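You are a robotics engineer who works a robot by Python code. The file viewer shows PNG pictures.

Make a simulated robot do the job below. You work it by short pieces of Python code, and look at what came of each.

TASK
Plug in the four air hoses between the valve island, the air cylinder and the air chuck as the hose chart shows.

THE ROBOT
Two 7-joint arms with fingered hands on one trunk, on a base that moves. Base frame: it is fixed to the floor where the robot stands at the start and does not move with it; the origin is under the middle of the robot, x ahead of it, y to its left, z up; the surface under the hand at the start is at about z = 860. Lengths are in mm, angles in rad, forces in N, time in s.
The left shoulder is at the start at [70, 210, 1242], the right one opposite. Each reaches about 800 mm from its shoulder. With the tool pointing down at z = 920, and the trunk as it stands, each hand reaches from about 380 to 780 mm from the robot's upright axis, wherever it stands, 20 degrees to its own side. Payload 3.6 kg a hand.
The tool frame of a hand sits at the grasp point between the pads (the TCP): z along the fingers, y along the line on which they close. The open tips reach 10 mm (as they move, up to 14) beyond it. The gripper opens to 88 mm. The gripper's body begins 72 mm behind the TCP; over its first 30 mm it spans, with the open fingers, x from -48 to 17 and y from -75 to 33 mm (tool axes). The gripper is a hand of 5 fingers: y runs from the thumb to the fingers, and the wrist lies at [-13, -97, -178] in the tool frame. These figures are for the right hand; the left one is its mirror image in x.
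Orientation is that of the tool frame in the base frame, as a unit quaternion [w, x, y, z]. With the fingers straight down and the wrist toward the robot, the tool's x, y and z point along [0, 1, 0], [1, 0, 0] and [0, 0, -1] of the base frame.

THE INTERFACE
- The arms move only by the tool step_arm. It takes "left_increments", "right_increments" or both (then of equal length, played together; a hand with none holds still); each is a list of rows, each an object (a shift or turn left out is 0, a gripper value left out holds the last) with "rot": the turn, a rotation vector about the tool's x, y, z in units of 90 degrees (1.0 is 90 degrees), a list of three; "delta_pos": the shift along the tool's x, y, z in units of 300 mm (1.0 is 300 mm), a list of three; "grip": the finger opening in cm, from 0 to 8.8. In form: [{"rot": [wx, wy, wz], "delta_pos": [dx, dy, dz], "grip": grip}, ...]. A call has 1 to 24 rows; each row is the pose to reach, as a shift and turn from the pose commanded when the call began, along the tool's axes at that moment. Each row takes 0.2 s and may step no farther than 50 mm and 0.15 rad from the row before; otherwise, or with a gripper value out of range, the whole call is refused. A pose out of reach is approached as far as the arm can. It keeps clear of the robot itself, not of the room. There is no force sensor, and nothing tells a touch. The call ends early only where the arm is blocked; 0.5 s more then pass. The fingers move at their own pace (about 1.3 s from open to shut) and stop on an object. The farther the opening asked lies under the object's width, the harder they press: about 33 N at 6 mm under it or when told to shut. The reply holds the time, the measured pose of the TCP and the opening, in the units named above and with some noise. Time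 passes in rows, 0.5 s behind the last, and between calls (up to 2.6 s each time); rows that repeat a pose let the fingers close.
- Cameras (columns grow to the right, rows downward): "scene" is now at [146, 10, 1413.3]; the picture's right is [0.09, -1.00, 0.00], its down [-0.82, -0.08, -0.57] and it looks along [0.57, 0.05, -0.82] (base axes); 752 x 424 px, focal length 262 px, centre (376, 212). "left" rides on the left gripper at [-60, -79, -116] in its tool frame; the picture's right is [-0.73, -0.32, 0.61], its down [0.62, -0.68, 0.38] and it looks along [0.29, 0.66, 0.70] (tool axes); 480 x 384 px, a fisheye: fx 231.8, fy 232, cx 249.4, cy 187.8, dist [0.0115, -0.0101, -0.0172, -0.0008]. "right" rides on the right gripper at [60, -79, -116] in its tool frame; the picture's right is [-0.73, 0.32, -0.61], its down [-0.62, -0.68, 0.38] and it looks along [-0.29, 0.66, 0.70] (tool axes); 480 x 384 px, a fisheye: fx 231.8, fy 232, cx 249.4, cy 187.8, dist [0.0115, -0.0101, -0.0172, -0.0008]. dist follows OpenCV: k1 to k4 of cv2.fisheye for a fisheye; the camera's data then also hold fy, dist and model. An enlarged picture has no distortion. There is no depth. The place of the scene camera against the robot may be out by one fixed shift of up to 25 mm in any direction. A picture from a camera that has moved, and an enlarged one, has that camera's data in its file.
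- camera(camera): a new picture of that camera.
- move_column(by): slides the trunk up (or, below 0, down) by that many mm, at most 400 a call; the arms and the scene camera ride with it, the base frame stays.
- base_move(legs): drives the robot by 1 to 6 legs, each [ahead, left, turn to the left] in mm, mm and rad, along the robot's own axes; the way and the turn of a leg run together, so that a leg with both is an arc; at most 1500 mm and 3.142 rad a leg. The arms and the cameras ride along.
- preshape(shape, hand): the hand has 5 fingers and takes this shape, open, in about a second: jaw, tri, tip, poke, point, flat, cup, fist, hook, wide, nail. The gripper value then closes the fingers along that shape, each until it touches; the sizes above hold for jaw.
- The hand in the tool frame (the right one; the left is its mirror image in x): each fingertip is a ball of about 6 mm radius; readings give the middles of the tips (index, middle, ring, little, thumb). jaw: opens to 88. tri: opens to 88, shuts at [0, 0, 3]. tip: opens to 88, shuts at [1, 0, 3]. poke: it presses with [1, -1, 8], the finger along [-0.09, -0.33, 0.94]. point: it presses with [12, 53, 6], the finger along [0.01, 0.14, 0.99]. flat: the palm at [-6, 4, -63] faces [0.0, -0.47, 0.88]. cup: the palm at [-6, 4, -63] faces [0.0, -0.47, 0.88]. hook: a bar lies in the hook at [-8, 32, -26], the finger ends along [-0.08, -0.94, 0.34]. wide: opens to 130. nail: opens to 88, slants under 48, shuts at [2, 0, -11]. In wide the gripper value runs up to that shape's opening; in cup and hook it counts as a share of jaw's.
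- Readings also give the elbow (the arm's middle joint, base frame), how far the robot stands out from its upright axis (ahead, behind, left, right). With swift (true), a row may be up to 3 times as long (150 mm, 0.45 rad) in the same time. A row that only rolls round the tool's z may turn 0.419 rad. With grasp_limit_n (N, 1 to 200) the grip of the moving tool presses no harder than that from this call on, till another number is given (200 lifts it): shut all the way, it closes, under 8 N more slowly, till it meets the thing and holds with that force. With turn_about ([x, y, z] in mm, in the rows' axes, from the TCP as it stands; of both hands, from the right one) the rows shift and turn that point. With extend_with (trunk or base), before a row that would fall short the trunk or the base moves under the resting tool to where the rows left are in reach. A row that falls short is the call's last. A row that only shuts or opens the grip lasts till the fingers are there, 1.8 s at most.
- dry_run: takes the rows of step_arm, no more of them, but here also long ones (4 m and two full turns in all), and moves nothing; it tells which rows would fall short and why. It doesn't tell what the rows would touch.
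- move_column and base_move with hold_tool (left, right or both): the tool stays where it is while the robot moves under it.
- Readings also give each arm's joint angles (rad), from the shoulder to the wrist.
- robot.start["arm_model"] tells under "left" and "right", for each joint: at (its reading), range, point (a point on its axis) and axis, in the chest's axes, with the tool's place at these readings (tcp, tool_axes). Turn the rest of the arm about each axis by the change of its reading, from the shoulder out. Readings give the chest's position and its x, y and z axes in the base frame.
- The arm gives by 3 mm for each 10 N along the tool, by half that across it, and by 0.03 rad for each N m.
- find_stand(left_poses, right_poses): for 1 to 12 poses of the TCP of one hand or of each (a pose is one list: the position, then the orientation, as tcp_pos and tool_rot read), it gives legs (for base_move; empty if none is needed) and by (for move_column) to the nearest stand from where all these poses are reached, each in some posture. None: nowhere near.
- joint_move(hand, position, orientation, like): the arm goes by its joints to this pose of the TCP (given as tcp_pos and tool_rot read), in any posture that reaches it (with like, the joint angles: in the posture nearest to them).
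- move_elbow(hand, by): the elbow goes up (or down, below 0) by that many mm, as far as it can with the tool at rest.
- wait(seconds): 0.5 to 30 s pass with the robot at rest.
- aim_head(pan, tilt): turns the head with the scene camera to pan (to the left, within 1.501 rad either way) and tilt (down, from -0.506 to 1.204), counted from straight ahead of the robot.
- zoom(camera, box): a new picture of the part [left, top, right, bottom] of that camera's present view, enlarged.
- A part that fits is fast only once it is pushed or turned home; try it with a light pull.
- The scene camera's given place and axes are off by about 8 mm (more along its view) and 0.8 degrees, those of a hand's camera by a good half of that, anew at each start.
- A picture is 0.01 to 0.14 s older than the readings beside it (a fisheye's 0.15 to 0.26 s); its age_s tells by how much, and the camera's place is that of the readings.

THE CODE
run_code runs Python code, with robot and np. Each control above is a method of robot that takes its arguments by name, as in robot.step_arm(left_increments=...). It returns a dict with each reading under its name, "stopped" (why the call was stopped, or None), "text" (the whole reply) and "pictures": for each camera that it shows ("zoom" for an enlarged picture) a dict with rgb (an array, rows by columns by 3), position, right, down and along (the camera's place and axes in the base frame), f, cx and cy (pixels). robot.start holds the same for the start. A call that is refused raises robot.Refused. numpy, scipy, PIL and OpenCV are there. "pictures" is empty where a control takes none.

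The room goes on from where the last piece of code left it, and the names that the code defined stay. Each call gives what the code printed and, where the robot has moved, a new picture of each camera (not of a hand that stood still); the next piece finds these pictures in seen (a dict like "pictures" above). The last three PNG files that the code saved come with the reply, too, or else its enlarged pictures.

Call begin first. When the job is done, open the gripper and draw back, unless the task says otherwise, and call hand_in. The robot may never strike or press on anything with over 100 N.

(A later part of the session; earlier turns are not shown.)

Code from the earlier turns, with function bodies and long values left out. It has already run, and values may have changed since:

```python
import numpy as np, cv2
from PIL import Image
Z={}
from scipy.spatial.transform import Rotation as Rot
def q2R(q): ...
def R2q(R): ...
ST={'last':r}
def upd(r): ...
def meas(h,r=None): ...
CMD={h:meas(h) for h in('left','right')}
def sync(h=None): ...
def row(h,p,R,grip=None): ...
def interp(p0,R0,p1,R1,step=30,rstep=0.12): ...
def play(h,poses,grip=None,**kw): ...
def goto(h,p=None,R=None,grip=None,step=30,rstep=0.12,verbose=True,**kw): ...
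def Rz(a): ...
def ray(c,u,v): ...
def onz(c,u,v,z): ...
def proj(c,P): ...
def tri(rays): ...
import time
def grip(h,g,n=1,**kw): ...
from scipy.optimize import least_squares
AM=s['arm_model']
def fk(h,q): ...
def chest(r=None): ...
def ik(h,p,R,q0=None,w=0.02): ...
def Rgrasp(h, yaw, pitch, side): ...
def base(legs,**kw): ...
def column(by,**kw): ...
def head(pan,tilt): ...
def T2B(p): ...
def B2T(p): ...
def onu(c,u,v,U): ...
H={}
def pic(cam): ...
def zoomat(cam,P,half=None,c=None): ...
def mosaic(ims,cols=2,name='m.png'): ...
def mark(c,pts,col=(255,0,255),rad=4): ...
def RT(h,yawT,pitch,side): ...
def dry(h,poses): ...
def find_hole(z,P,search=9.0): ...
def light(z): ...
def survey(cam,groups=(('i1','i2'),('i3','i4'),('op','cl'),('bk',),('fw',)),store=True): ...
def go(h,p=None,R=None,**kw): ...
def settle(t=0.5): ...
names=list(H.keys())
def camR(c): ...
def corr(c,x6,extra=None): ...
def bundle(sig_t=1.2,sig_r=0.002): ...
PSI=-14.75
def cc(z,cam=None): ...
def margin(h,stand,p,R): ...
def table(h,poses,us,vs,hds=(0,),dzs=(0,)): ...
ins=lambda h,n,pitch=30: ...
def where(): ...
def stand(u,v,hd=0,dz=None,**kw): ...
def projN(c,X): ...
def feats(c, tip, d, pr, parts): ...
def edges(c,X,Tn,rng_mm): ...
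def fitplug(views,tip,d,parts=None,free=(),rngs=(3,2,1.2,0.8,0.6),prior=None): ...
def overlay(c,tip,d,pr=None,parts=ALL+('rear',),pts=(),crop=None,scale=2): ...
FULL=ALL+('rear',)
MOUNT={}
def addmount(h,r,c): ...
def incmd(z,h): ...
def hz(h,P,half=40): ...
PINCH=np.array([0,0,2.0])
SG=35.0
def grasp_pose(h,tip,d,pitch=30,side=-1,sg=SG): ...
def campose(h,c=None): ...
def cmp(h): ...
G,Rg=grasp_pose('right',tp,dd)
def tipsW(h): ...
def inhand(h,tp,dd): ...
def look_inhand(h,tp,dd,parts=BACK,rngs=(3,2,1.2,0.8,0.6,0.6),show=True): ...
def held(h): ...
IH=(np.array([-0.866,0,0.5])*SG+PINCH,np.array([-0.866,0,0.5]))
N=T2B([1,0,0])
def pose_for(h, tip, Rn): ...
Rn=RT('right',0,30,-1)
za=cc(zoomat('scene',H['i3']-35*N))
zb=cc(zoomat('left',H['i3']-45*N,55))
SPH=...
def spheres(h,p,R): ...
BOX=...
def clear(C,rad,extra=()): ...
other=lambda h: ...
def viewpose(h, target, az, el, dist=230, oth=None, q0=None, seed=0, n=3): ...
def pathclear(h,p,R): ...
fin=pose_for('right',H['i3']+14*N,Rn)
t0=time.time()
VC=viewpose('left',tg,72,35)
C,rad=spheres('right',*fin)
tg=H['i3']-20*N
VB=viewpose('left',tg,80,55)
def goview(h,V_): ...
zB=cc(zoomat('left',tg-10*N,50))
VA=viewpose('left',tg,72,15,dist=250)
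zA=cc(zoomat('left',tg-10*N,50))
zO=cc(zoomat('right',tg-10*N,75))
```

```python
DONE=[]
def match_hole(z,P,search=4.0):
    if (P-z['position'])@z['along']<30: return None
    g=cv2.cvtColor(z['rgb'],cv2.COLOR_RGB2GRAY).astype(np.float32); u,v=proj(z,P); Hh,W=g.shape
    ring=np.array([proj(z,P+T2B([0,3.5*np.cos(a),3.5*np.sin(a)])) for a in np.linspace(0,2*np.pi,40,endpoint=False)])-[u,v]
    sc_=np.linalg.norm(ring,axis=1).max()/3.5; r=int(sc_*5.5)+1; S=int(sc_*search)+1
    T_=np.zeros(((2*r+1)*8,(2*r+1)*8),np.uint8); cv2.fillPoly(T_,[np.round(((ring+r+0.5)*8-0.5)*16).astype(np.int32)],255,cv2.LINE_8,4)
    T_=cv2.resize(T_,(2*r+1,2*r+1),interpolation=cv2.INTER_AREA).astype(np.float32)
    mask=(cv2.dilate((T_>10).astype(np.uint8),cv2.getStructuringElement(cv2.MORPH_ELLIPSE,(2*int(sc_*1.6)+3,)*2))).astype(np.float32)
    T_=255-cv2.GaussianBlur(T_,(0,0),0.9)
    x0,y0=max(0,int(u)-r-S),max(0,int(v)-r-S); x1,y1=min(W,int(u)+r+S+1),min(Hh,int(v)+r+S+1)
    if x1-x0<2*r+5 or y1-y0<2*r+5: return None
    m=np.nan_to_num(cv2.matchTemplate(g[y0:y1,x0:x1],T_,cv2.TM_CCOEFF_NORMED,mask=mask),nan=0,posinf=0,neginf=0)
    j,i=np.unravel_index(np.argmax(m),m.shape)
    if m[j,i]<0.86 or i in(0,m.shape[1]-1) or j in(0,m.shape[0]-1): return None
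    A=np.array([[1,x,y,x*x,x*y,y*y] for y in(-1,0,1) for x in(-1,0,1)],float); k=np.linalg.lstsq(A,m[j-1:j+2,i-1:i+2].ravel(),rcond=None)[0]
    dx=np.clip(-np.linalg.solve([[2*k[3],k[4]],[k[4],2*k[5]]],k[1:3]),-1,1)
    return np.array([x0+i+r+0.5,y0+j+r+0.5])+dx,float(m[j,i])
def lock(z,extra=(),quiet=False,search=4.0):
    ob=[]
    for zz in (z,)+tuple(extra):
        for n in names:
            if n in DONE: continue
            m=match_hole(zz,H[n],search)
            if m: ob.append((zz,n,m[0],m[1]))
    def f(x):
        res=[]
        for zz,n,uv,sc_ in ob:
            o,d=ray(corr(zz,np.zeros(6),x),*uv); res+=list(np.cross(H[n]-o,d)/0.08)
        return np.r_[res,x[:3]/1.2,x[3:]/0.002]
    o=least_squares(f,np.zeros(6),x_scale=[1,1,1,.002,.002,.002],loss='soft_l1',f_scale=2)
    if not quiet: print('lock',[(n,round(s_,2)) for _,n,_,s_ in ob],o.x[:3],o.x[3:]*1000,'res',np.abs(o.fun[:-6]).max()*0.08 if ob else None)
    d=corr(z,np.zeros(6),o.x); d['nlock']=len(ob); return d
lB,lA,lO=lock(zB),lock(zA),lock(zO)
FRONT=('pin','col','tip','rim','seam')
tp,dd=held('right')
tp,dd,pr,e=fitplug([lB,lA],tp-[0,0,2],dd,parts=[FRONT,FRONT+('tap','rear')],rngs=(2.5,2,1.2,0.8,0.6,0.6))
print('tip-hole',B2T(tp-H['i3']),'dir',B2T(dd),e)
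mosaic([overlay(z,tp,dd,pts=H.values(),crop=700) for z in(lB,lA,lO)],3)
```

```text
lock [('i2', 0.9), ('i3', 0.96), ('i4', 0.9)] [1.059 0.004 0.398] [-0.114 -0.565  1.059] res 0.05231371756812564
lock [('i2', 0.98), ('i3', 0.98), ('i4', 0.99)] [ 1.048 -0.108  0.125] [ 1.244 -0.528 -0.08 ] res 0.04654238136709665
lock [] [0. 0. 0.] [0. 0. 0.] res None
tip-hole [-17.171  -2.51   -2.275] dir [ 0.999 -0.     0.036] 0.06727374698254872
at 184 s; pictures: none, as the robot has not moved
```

View /workdir/runs/start0/m.png

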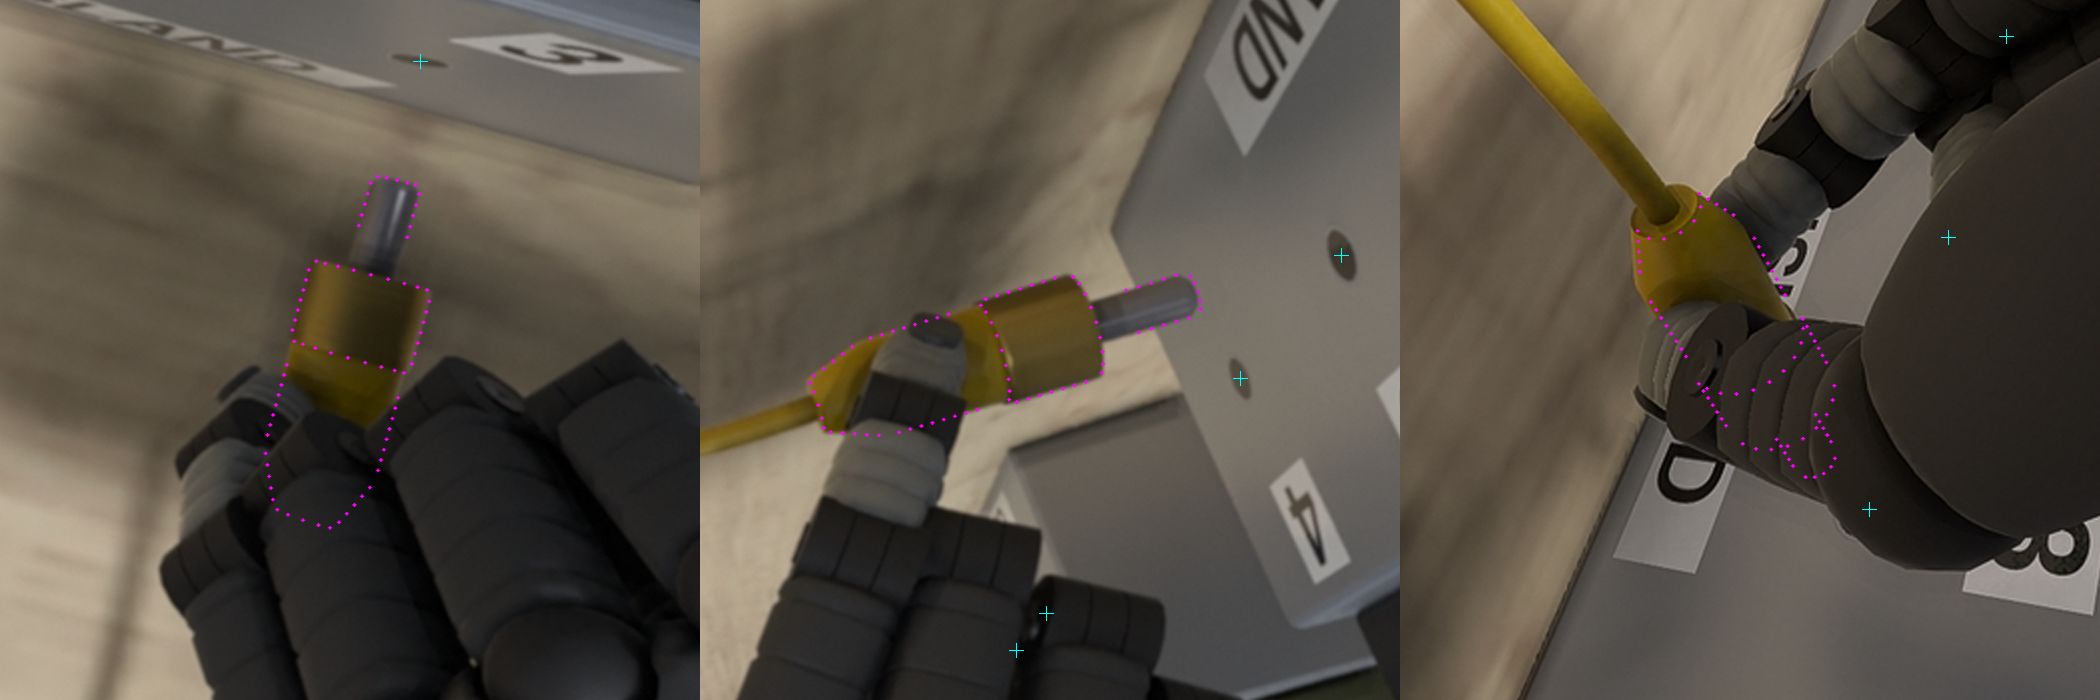

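```python
def mosaic(ims,cols=2,name='m.png'):
    ims=[i['rgb'] if isinstance(i,dict) else i for i in ims]
    hh=max(i.shape[0] for i in ims); ww=max(i.shape[1] for i in ims); cols=min(cols,len(ims))
    rows=int(np.ceil(len(ims)/cols)); M=np.zeros((rows*hh,cols*ww,3),np.uint8)
    for k,i in enumerate(ims): M[k//cols*hh:k//cols*hh+i.shape[0],k%cols*ww:k%cols*ww+i.shape[1]]=i
    k=min(1,1500/max(M.shape[:2]))
    if k<1: M=cv2.resize(M,None,fx=k,fy=k,interpolation=cv2.INTER_AREA)
    Image.fromarray(M).save(name)
def ownlock(h,n):
    z=cc(zoomat(h,H[n],42)); return lock(z,quiet=False)
lO=ownlock('right','i4')
OWN=(camR(lO).T@(tp-lO['position']),camR(lO).T@dd)
IH=inhand('right',tp,dd); print(IH)
def track(h,port,ref,parts=FRONT+('tap','rear')):
    lo=ownlock(h,ref); t0=lo['position']+camR(lo)@OWN[0]; d0=camR(lo)@OWN[1]
    los=H[ref]-lo['position']; los/=np.linalg.norm(los)
    la=lock(cc(zoomat(other(h),H[port]-18*N,50)))
    def pri(t,d):
        e=t-t0; return np.r_[(e-los*(e@los))*0.8,(e@los)*0.02,(d-d0)*8]
    t,d,pr,e=fitplug([la],t0,d0,parts=[parts],rngs=(2,1.2,0.8,0.6,0.6),prior=pri)
    tc,dc=held(h)
    print('tip-hole',B2T(t-H[port]),'dir',B2T(d),'| own',B2T(t0-H[port]),'| cmd',B2T(tc-H[port]),'e',round(e,3),'open',ST['last'][h+'_opening'])
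    return t,d,la
go('right',*pose_for('right',H['i3']-12*N,CMD['right'][1]),step=4); settle()
tp,dd,la=track('right','i3','i4')
IH=inhand('right',tp,dd)
go('right',*pose_for('right',H['i3']-6*N,CMD['right'][1]),step=3); settle()
tp,dd,la=track('right','i3','i4')
mosaic([overlay(la,tp,dd,pts=H.values())],1)
```

```text
lock [('i4', 0.97)] [0.324 0.951 0.624] [ 0.154 -0.344  0.422] res 0.003703476401520689
(array([-31.623,  -2.51 ,  22.885]), array([-0.884, -0.   ,  0.468]))
right at [652.7  -6.7 905.6] err [ 0.664 -1.076 -2.487] rot err [-0.    -0.002 -0.001] open 12.1 q [1.651, 0.379, -2.576, 1.122, 0.466, 0.417, 0.602] t 185.9
lock [('i4', 0.98)] [ 0.477 -0.431  1.124] [-0.131 -0.553 -0.168] res 0.004962795573831613
lock [('i2', 0.96), ('i3', 0.98), ('i4', 0.99)] [ 0.986 -0.108  0.26 ] [ 1.129 -0.529 -0.006] res 0.034076668927966125
tip-hole [-13.39    1.194  -0.303] dir [ 0.998 -0.055  0.004] | own [-12.088   1.521  -0.415] | cmd [-12.   0.   0.] e 0.072 open 11.5
right at [660.9 -11.  907.8] err [ 2.537 -0.35  -0.742] rot err [ 0.002 -0.005 -0.002] open 12.3 q [1.609, 0.384, -2.517, 1.023, 0.304, 0.511, 0.696] t 187.9
lock [('i4', 0.97)] [0.082 0.276 0.149] [ 0.06  -0.08   0.114] res 0.0010789361171419376
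lock [('i2', 0.96), ('i3', 0.93), ('i4', 0.98)] [ 1.06  -0.055  0.332] [ 1.186 -0.569  0.092] res 0.1685227056077494
tip-hole [-4.7   -1.007  0.472] dir [ 0.999 -0.032 -0.016] | own [-4.432 -0.901  0.789] | cmd [-6.  0.  0.] e 0.072 open 12.2
at 188 s; pictures: scene, right, m.png
```

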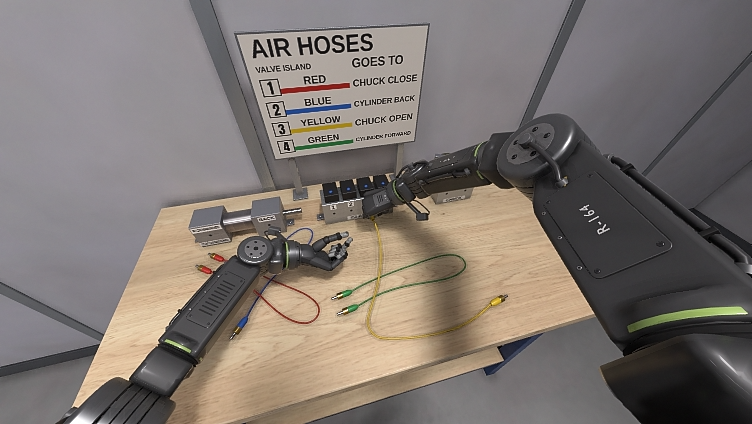

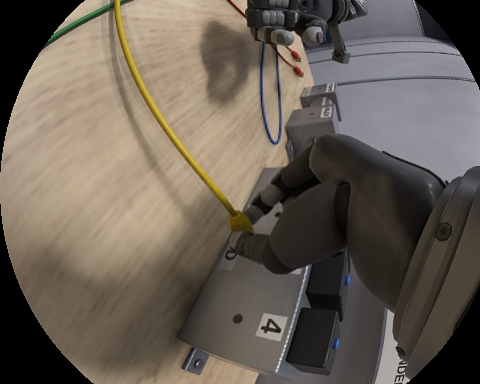

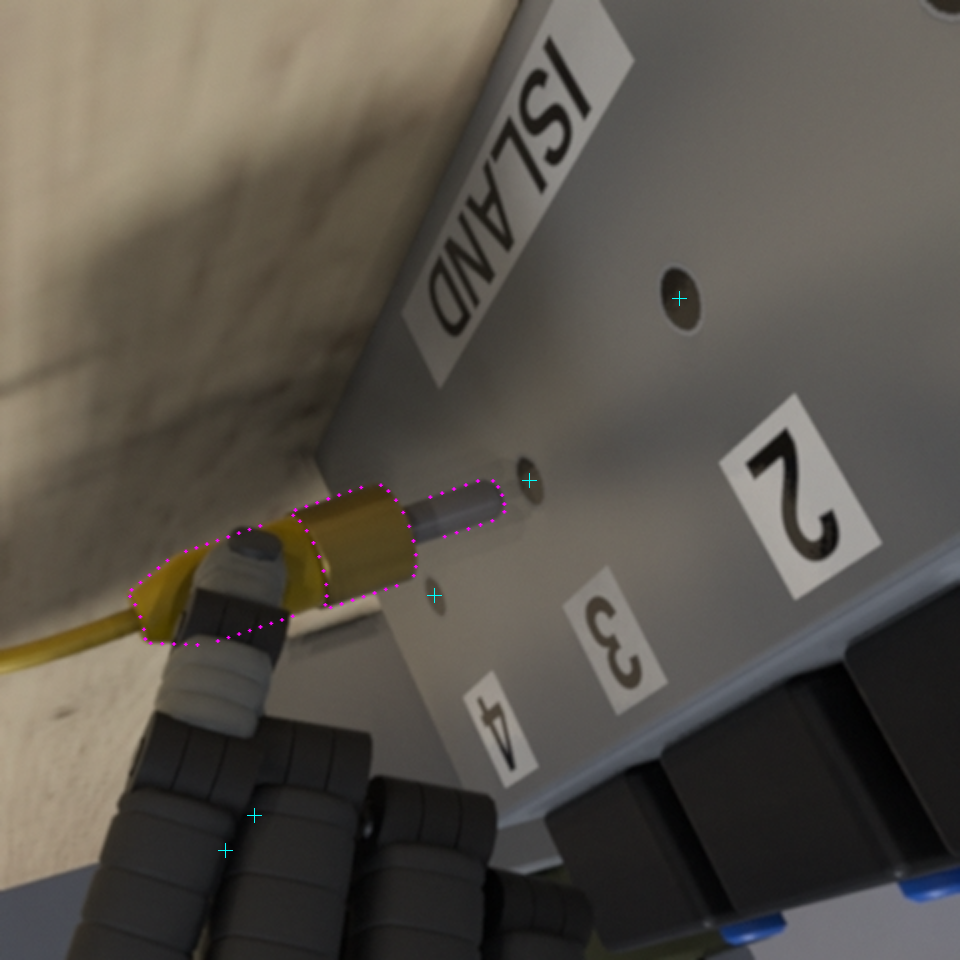

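```python
VH=T2B([0,1,0])
def track(h,port,ref,parts=FRONT+('tap','rear'),quiet=True):
    lo=lock(cc(zoomat(h,H[ref],42)),quiet=quiet); t0=lo['position']+camR(lo)@OWN[0]; d0=camR(lo)@OWN[1]
    los=H[ref]-lo['position']; los/=np.linalg.norm(los)
    la=lock(cc(zoomat(other(h),H[port]-18*N,50)),quiet=quiet)
    def pri(t,d):
        e=(t-SG*d)-(t0-SG*d0); return np.tile(np.r_[(e-los*(e@los))*0.2,(e@los)*0.003,((d-d0)@VH)*20,(d-d0)[2]*0.5],20)
    t,d,pr,e=fitplug([la],t0,d0,parts=[parts],rngs=(2,1.2,0.8,0.6,0.6),prior=pri)
    tc,dc=held(h)
    print('tip-hole',B2T(t-H[port]),'dir',B2T(d),'| own',B2T(t0-H[port]),B2T(d0),'| cmd',B2T(tc-H[port]),'locks',lo['nlock'],la['nlock'],'open',ST['last'][h+'_opening'])
    return t,d,la
tp,dd,la=track('right','i3','i4')
IH=inhand('right',tp,dd)
go('right',*pose_for('right',H['i3']-6*N,CMD['right'][1]),step=2,rstep=0.02,verbose=False); settle()
tp,dd,la=track('right','i3','i4')
def nudge(h,dT,n=1):
    p,R=CMD[h]; dW=T2B(dT); return play(h,[(p+dW*(i+1)/n,R) for i in range(n)])
for gap in(4,3,2.5):
    e=B2T(H['i3']-gap*N-tp); print('nudge',e); nudge('right',e,2); settle()
    tp,dd,la=track('right','i3','i4')
mosaic([overlay(la,tp,dd,pts=H.values())],1)
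```

```text
tip-hole [-3.868 -0.711  0.554] dir [0.999 0.051 0.009] | own [-4.432 -0.9    0.789] [ 0.999  0.051 -0.003] | cmd [-6.  0.  0.] locks 1 3 open 12.2
tip-hole [-6.894  0.129 -0.024] dir [ 1.     0.007 -0.005] | own [-7.344  0.001  0.199] [ 1.     0.008 -0.014] | cmd [-6. -0.  0.] locks 1 3 open 12.2
nudge [ 2.894 -0.129  0.024]
tip-hole [-3.759  0.364  0.716] dir [ 1.     0.008 -0.008] | own [-4.04   0.265  1.011] [ 1.     0.008 -0.013] | cmd [-3.106 -0.129  0.024] locks 1 3 open 12.2
nudge [ 0.759 -0.364 -0.716]
tip-hole [-3.048 -0.321 -0.52 ] dir [ 1.     0.007 -0.004] | own [-3.242 -0.391 -0.436] [ 1.     0.007 -0.013] | cmd [-2.347 -0.493 -0.693] locks 1 3 open 12.2
nudge [0.548 0.321 0.52 ]
tip-hole [-2.695 -0.779 -0.221] dir [ 1.     0.007 -0.006] | own [-2.94  -0.909  0.083] [ 1.     0.007 -0.013] | cmd [-1.799 -0.172 -0.173] locks 1 3 open 12.2
at 194 s; pictures: scene, m.png
```

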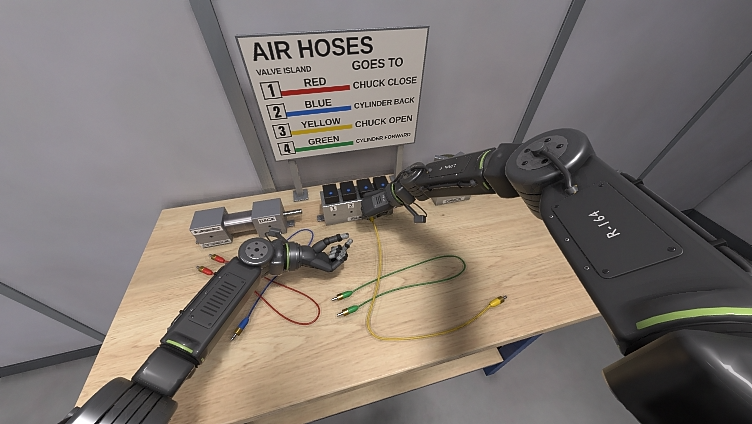

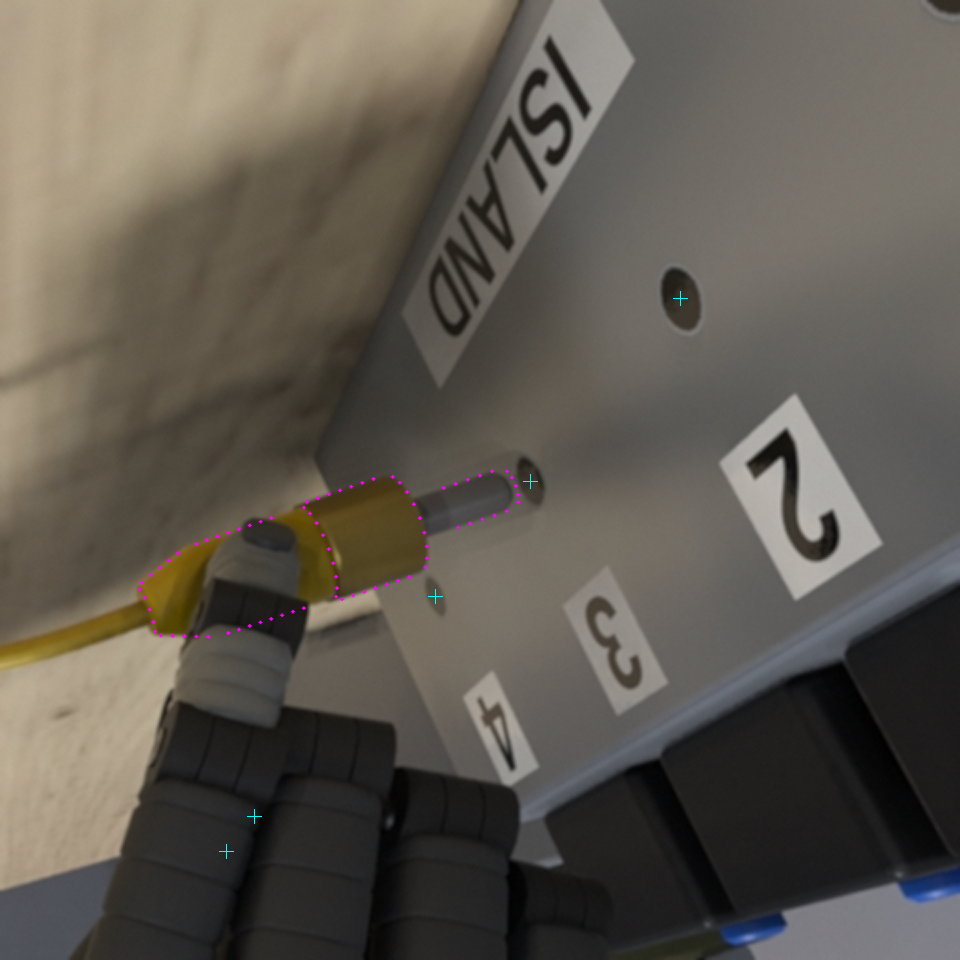

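```python
MID=('col','rim','seam','tap','rear')
nudge('right',[1.5,0.45,0.1],2); settle(); tp,dd,la=track('right','i3','i4')
e=B2T(H['i3']-tp); nudge('right',[4.5,0.5*e[1],0.5*e[2]],5); settle(); tp,dd,la=track('right','i3','i4',MID)
mosaic([overlay(la,tp,dd,pts=H.values())],1)
```

```text
tip-hole [-0.371  0.202  0.657] dir [ 1.     0.006 -0.009] | own [-0.397  0.163  0.569] [ 1.     0.006 -0.013] | cmd [-0.299  0.278 -0.073] locks 1 1 open 12.2
tip-hole [2.595 1.486 2.962] dir [0.998 0.008 0.066] | own [2.06  1.367 0.584] [ 1.     0.008 -0.011] | cmd [ 4.201  0.177 -0.401] locks 1 3 open 0.3
at 200 s; pictures: scene, right, m.png
```

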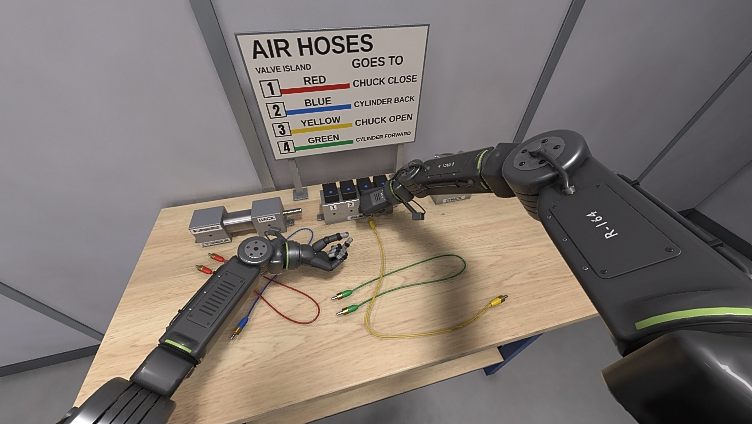

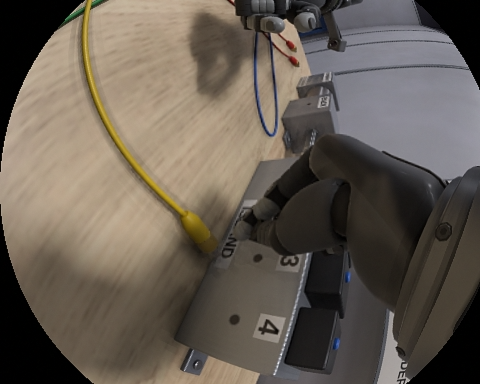

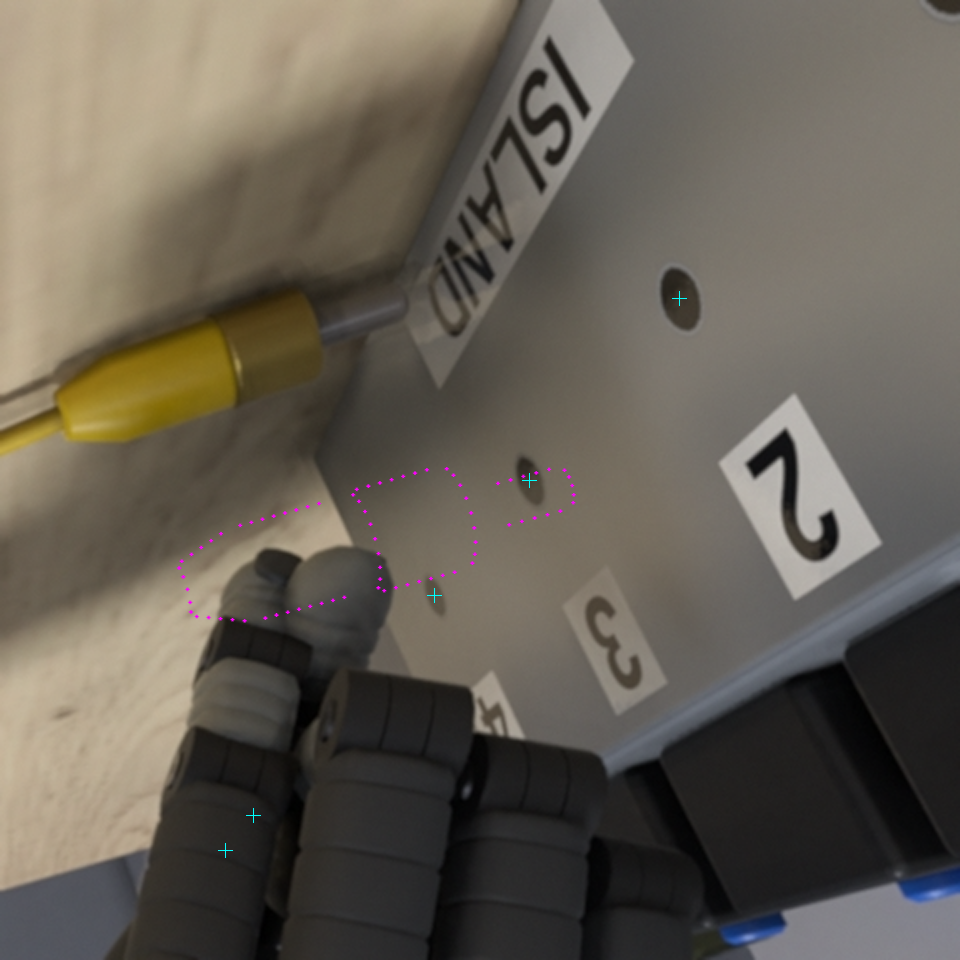

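```python
P1,_=tri([ray(lB,650/2,535/2),ray(lA,555/2,915/2)]); print('little PIP',B2T(P1-H['i3']))
p,R=CMD['right']
go('right',p+T2B([-40,0,20]),R,grip=2.0,step=15)
go('left',CMD['left'][0]+T2B([0,40,20]),verbose=False)
go('right',T2B([590,90,980]),RT('right',-85,0,-1))
ims=[]
for sh in('tip','tri','jaw','nail'):
    upd(robot.preshape(shape=sh,hand='right'))
    for g in (2.6,1.2):
        grip('right',g); r=settle(); print(sh,g,r['right_opening'],r['right_fingertips'])
    p,R=CMD['right']; z=cc(zoomat('left',p-20*R[:,2],40))
    ims.append(mark(z,tipsW('right')[:2]+tipsW('right')[4:],rad=2)[::-1,::-1])
mosaic([cv2.resize(i,None,fx=1.5,fy=1.5) for i in ims],2)
```

```text
little PIP [-34.71    9.751  55.038]
right at [629.1  -2.  926.3] err [ 0.782 -2.259 -1.638] rot err [ 0.001 -0.008  0.002] open 19.8 q [1.656, 0.55, -2.363, 1.304, -0.099, 0.328, 0.997] t 203.9
right at [593.2 -63.5 978.6] err [-0.271 -0.319 -1.4  ] rot err [ 0.002  0.004 -0.004] open 19.7 q [1.81, 0.723, -2.288, 1.651, 0.99, -0.634, 1.253] t 208.3
tip 2.6 25.9 [[0.2, 18.0, 3.0], [-7.0, -3.0, -39.2], [-20.0, -5.1, -46.5], [-29.2, -7.2, -52.1], [0.0, -20.9, 3.0]]
tip 1.2 12.4 [[0.4, 11.6, 2.8], [-7.7, -3.4, -40.1], [-20.0, -5.1, -46.5], [-29.2, -7.2, -52.1], [0.0, -12.2, 2.0]]
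tri 2.6 24.4 [[6.3, 19.2, 3.7], [-6.8, 18.9, 2.5], [-20.0, -5.1, -46.5], [-31.3, -6.8, -51.7], [-0.7, -19.2, 2.3]]
tri 1.2 11.3 [[7.4, 10.8, 3.4], [-6.6, 12.0, 2.4], [-20.5, -5.5, -46.1], [-31.3, -6.8, -51.7], [0.0, -13.1, 3.7]]
jaw 2.6 24.9 [[5.3, 19.0, 4.2], [-8.1, 18.2, 2.6], [-23.1, 21.1, 0.1], [-36.2, 21.0, -10.1], [-0.5, -19.0, 3.1]]
jaw 1.2 11.6 [[5.1, 12.2, 4.8], [-8.9, 11.8, 3.3], [-23.1, 12.2, 0.5], [-37.0, 13.8, -9.6], [0.1, -12.8, 2.4]]
nail 2.6 26.6 [[2.0, 19.3, -10.6], [-8.0, -3.5, -40.1], [-20.9, -5.7, -45.6], [-29.9, -6.8, -52.2], [1.0, -19.8, -10.6]]
nail 1.2 12.1 [[2.8, 12.5, -9.5], [-8.0, -3.5, -40.1], [-20.9, -5.7, -45.6], [-29.9, -6.8, -52.2], [2.2, -13.0, -10.5]]
at 230 s; pictures: scene, right, left, m.png
```

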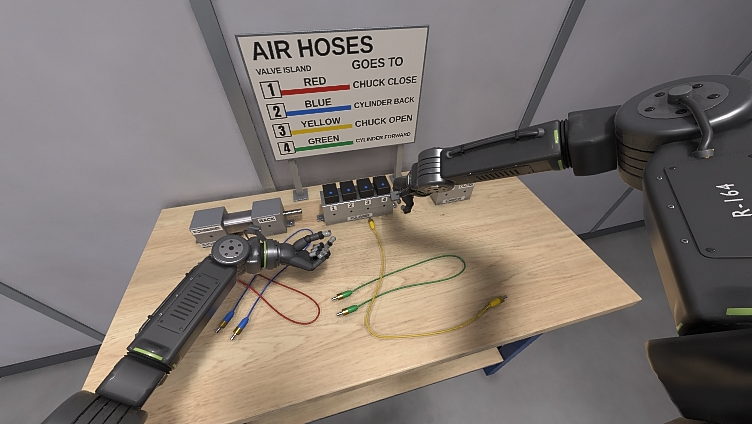

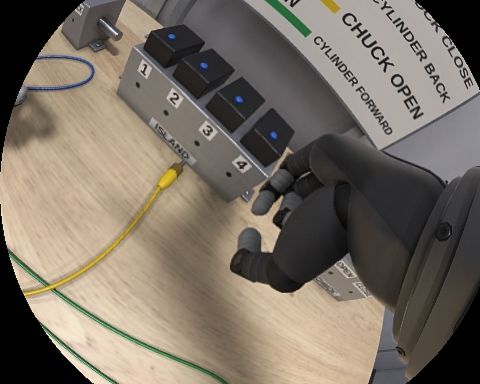

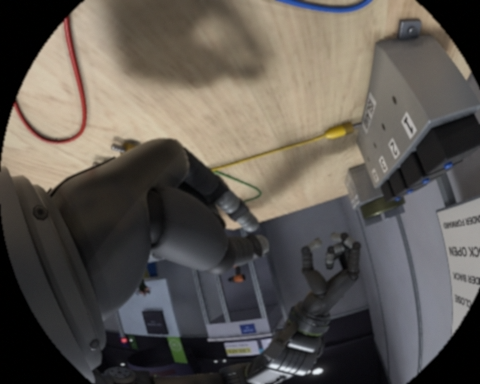

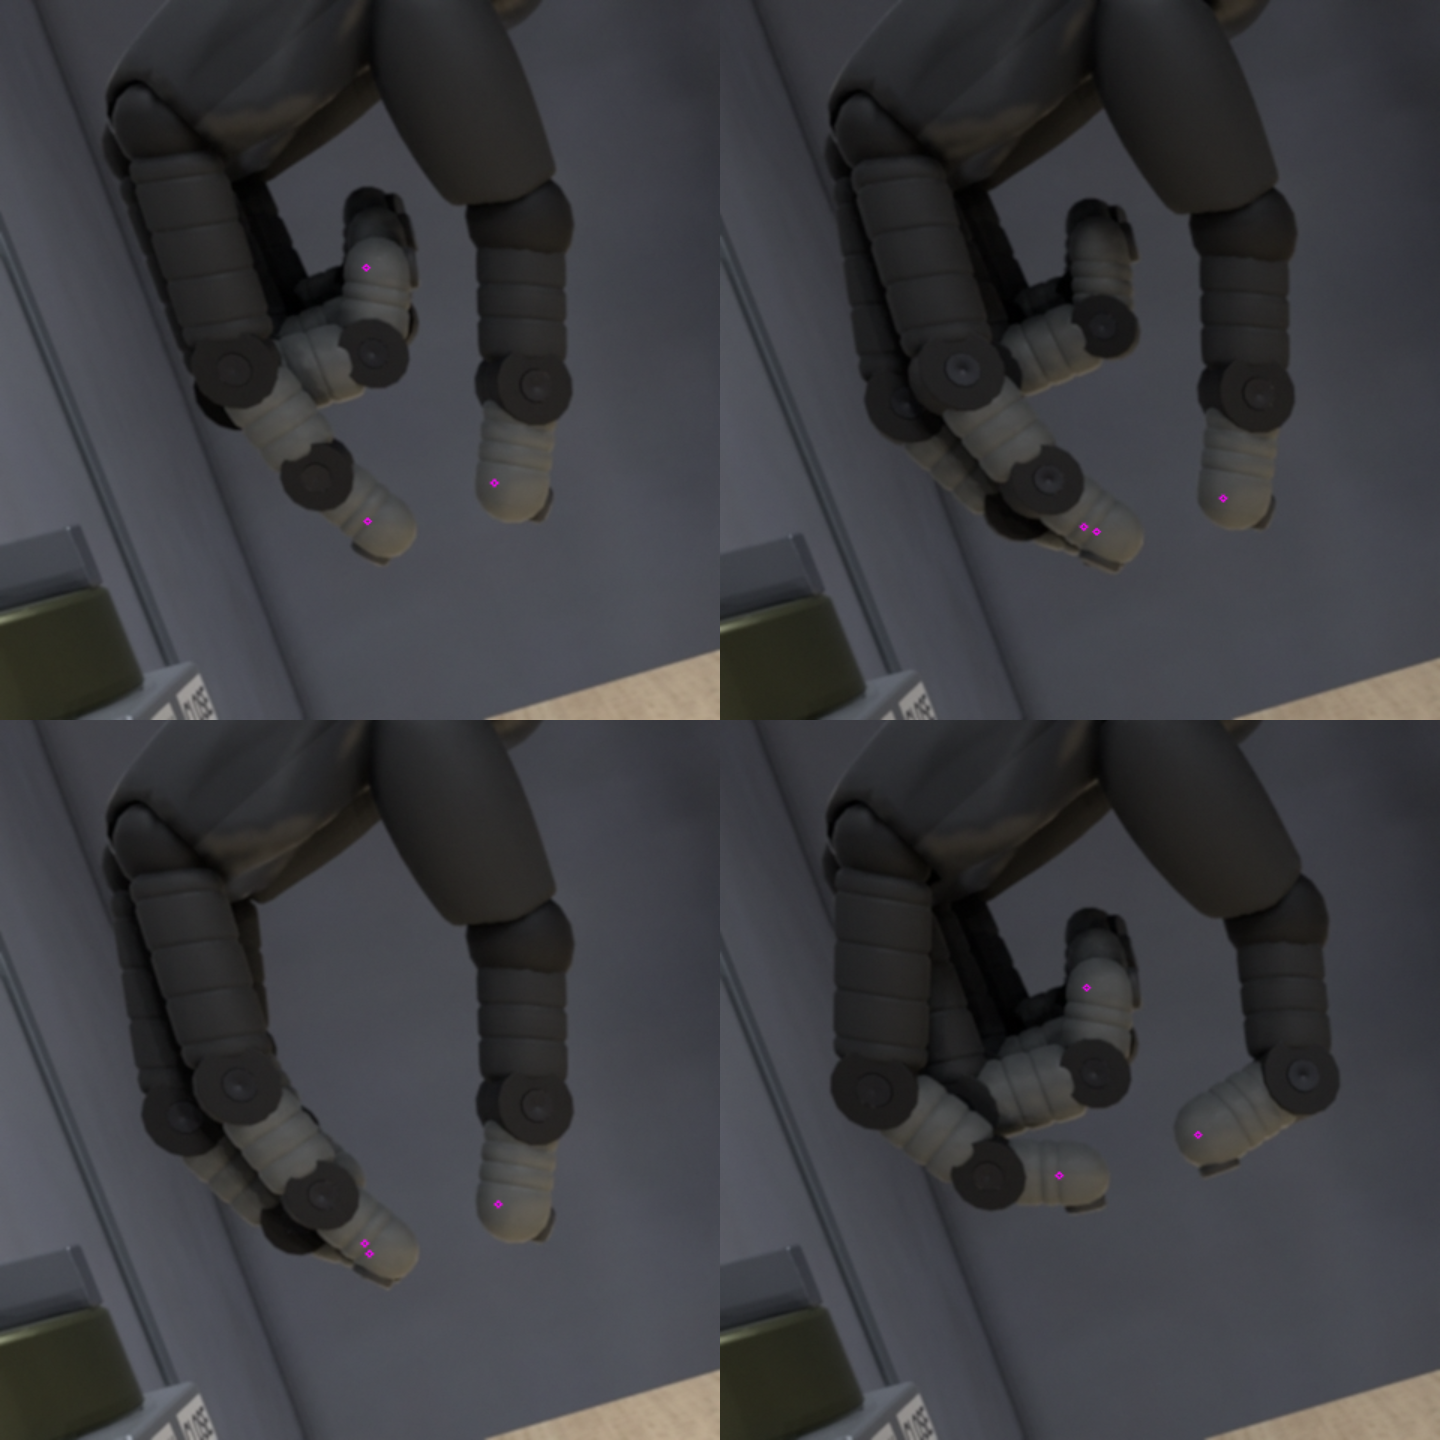

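```python
zi,zc,zy=cc(Z['isl'],'scene'),cc(Z['chk'],'scene'),cc(Z['cyl'],'scene')
print('island top',B2T(onu(zi,192,161,682.6)),'solenoid',B2T(onu(zi,210,158,688)),B2T(onu(zi,209,127,688)))
print('chuck top',B2T(onu(zc,289,218,682.6)),B2T(onu(zc,534,275,682.6)),'jaw',B2T(onu(zc,440,163,692)),B2T(onu(zc,432,192,692)))
print('cyl top',B2T(onu(zy,340,213,682.6)))
print('bottom',B2T(onu(zi,196,263,682.6)),B2T(onu(zc,240,315,682.6)))
ins1=lambda h,n,pitch=12:(H[n]-T2B([19,0,0]),RT(h,0,pitch,1))
pk=(H['i3']+T2B([-36,0,-33]),RT('right',10,12,1)); so=(H['i3']+T2B([-100,0,40]),RT('right',0,12,1))
table('right',[pk,so,ins1('right','i3')],(-30,20),(150,250,350,450),hds=(0,-20,-35),dzs=(0,60))
```

```text
island top [682.6   285.037 941.968] solenoid [688.    275.799 942.672] [688.    275.723 964.364]
chuck top [682.6   -67.457 941.395] [ 682.6   -189.178  943.235] jaw [ 692.    -122.221  989.706] [ 692.    -126.444  971.551]
cyl top [682.6   471.246 939.92 ]
bottom [682.6  285.87 861.86] [682.6   -67.784 862.436]
hd 0 dz 0 v (150, 250, 350, 450)
  u -30  --   --   --  |  --  0.03  --  | 0.15 0.09  --  | 0.22 0.11 0.14
  u 20  --  0.00  --  | 0.08 0.08 0.00 | 0.14 0.08 0.08 | 0.17 0.09 0.13
hd 0 dz 60 v (150, 250, 350, 450)
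  u -30  --   --   --  |  --  0.03  --  |  --  0.10  --  | 0.25 0.13  -- 
  u 20  --  0.00  --  | 0.10 0.07  --  | 0.16 0.10 0.10 | 0.21 0.10 0.16
hd -20 dz 0 v (150, 250, 350, 450)
  u -30  --   --   --  |  --   --   --  |  --  0.00  --  |  --  0.09  -- 
  u 20  --   --   --  |  --   --   --  |  --  0.06  --  |  --  0.13  -- 
hd -20 dz 60 v (150, 250, 350, 450)
  u -30  --   --   --  |  --   --   --  |  --   --   --  |  --  0.14  -- 
  u 20  --   --   --  |  --   --   --  |  --  0.05  --  |  --  0.13  -- 
hd -35 dz 0 v (150, 250, 350, 450)
  u -30  --   --   --  |  --   --   --  |  --   --   --  |  --   --   -- 
  u 20  --   --   --  |  --   --   --  |  --   --   --  |  --  0.03  -- 
hd -35 dz 60 v (150, 250, 350, 450)
  u -30  --   --   --  |  --   --   --  |  --   --   --  |  --   --   -- 
  u 20  --   --   --  |  --   --   --  |  --   --   --  |  --   --   --
at 230 s; pictures: none, as the robot has not moved
```

```python
upd(robot.preshape(shape='tri',hand='right')); grip('right',2.6)
go('right',T2B([520,-60,1080]),RT('right',-85,0,-1))
go('left',CMD['left'][0]+T2B([0,80,100]),verbose=False)
go('left',T2B([520,620,1100]),RT('left',80,0,-1))
head(0,1.2); d1=cc(pic('scene'),'scene')
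column(-120) if False else None
mosaic([cv2.resize(d1['rgb'],None,fx=2,fy=2)],1)
```

```text
right at [ 486.2 -193.1 1077.6] err [-1.388 -2.684 -2.4  ] rot err [0.002 0.001 0.002] open 27.0 q [2.0, 1.323, -2.105, 1.861, 1.307, -0.85, 0.559] t 234.4
left at [ 662.4  465.6 1100.2] err [ 1.683 -1.575  0.2  ] rot err [-0.001 -0.003 -0.003] open 4.5 q [1.614, 1.281, -1.58, 1.932, 1.258, -1.03, 0.571] t 241.2
at 242 s; pictures: scene, right, left, m.png
```

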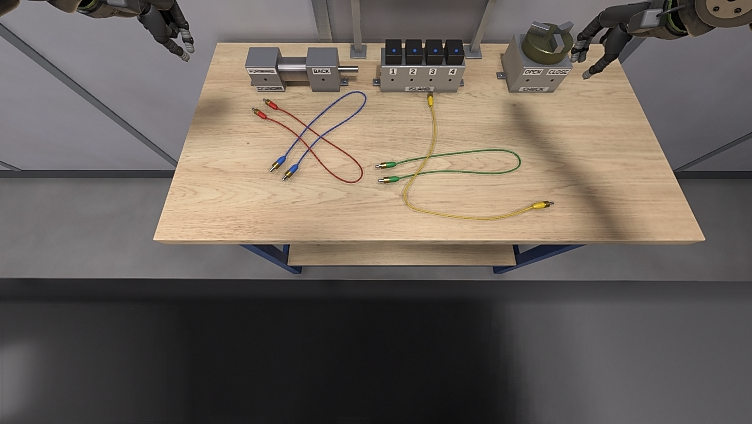

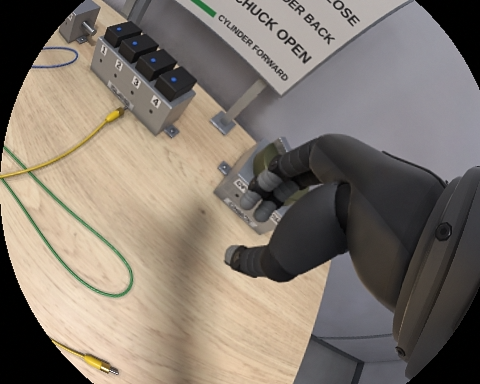

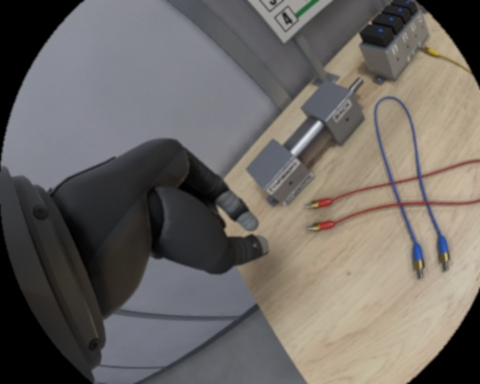

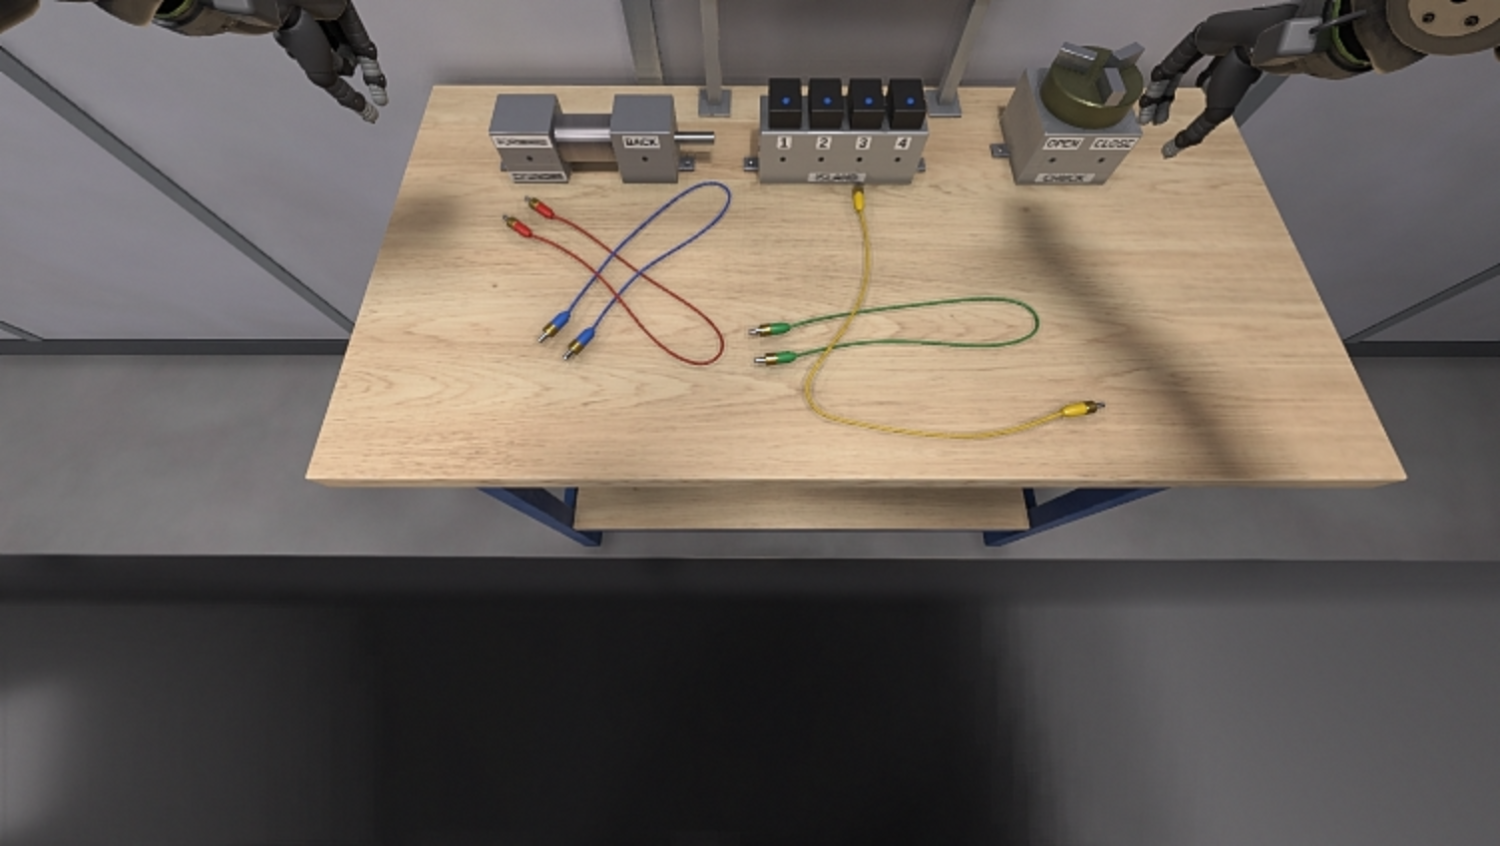

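```python
print(B2T(onz(d1,299,272,0)),B2T(onz(d1,495,272,0)),B2T(onz(d1,400,264,200)))
head(-0.4,0.9)
stand(30,440,0,40)
z=cc(zoomat('scene',H['i3']+T2B([-30,0,-33])))
t0=H['i3']+T2B([-3,0,0]); t0[2]=869
tp,dd,pr,e=fitplug([z],t0,T2B([1,0.1,0]),parts=[FULL],rngs=(5,4,3,2,1.2,0.8,0.6),prior=lambda t,d:np.tile([(t[2]-869.5)*0.2,(d[2]-0.015)*10],20))
print(B2T(tp),B2T(dd),e)
PINCH=np.array([0,0,3.0]); SG=33.0
G,Rg=grasp_pose('right',tp,dd,12,1,SG)
print(dry('right',interp(*CMD['right'],G+T2B([-70,0,90]),Rg,60,0.25)+[(G+T2B([-20,0,30]),Rg),(G,Rg)])['text'])
mosaic([overlay(z,tp,dd,crop=600)],1)
```

```text
[317.945 706.556   0.   ] [ 316.608 -337.071    0.   ] [324.547 187.334 200.   ]
column [70.6, 299.8, 1283.6] None
base [141.1, 409.7, -0.264] None chest [143.4, 414.6, 1283.6] t 246.7
stand [ 32.1 432.1  -0.4  40.6]
[677.198 156.707 869.447] [1.    0.004 0.014] 0.08807775299047223
every row is in reach
right fingertips at the last pose, as now bent (base frame): [[664.0, -34.0, 870.0], [651.0, -31.0, 867.0], [634.0, -1.0, 912.0], [624.0, 3.0, 916.0], [667.0, 5.0, 870.0]]
at 247 s; pictures: scene, right, left, m.png
```

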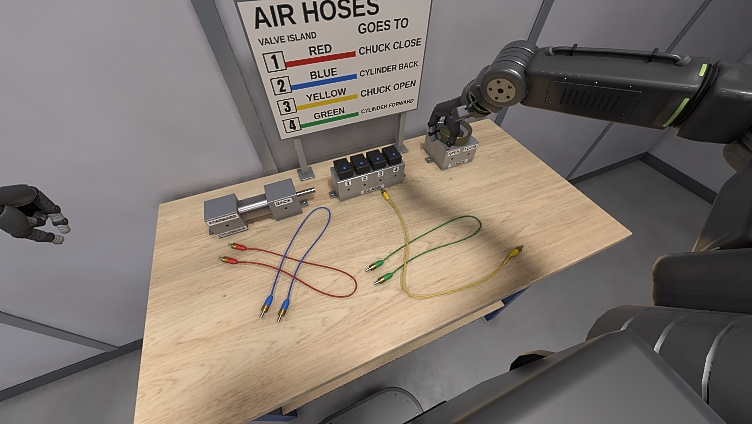

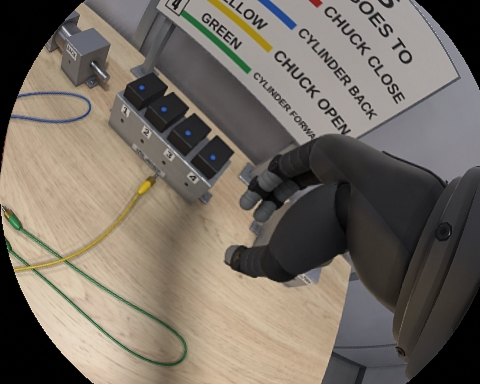

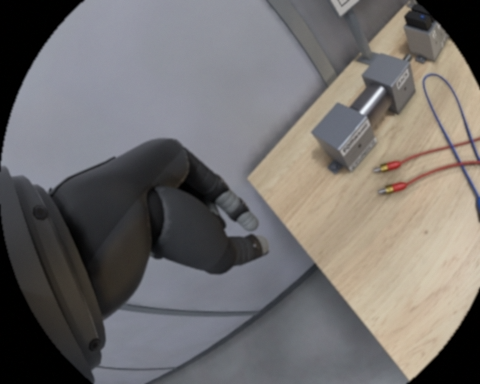

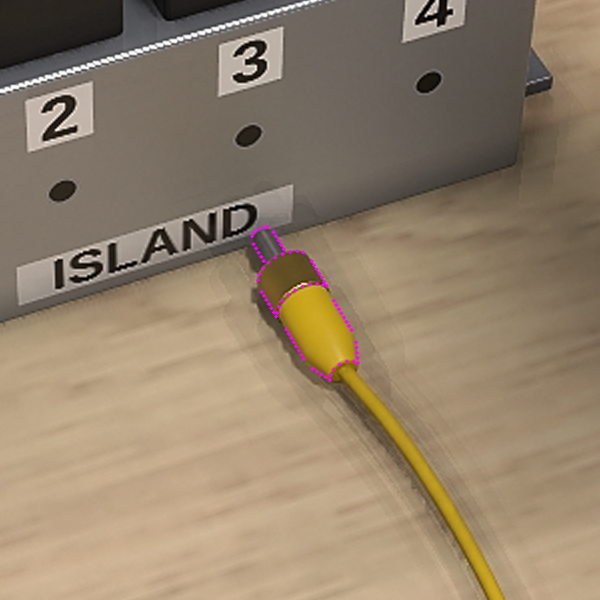

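```python
go('right',G+T2B([-70,0,90]),Rg,grip=3.0)
go('right',G+T2B([0,0,25]),Rg,step=15); settle(); cmp('right')
z=hz('right',tp-25*dd,48)
tp,dd,pr,e=fitplug([z],tp,dd,parts=[FULL],rngs=(4,3,2,1.2,0.8,0.6,0.6)); print(B2T(tp),B2T(dd),e)
zs=cc(zoomat('scene',G+T2B([20,40,80]),90))
mosaic([overlay(z,tp,dd,pts=tipsW('right')),zs['rgb']],2)
```

```text
right at [593.6   4.9 962. ] err [-0.939 -0.477  0.068] rot err [-0.002 -0.004 -0.001] open 30.8 q [1.717, 0.579, -2.299, 1.649, 1.162, -1.421, 2.834] t 250.5
right at [662.1 -14.  895.7] err [-0.132 -1.555 -1.232] rot err [-0.001  0.001 -0.003] open 30.8 q [1.492, 0.372, -2.265, 1.107, 1.213, -1.26, 2.616] t 252.5
cam-cmd [ 0.57  -1.014 -1.365] [ 0.265  1.485 -3.243] meas-cmd [-0.032 -1.455 -1.432] [-1.379 -0.561 -2.954]
[678.441 156.787 870.534] [1.    0.007 0.026] 0.0221582030253568
at 253 s; pictures: scene, right, m.png
```

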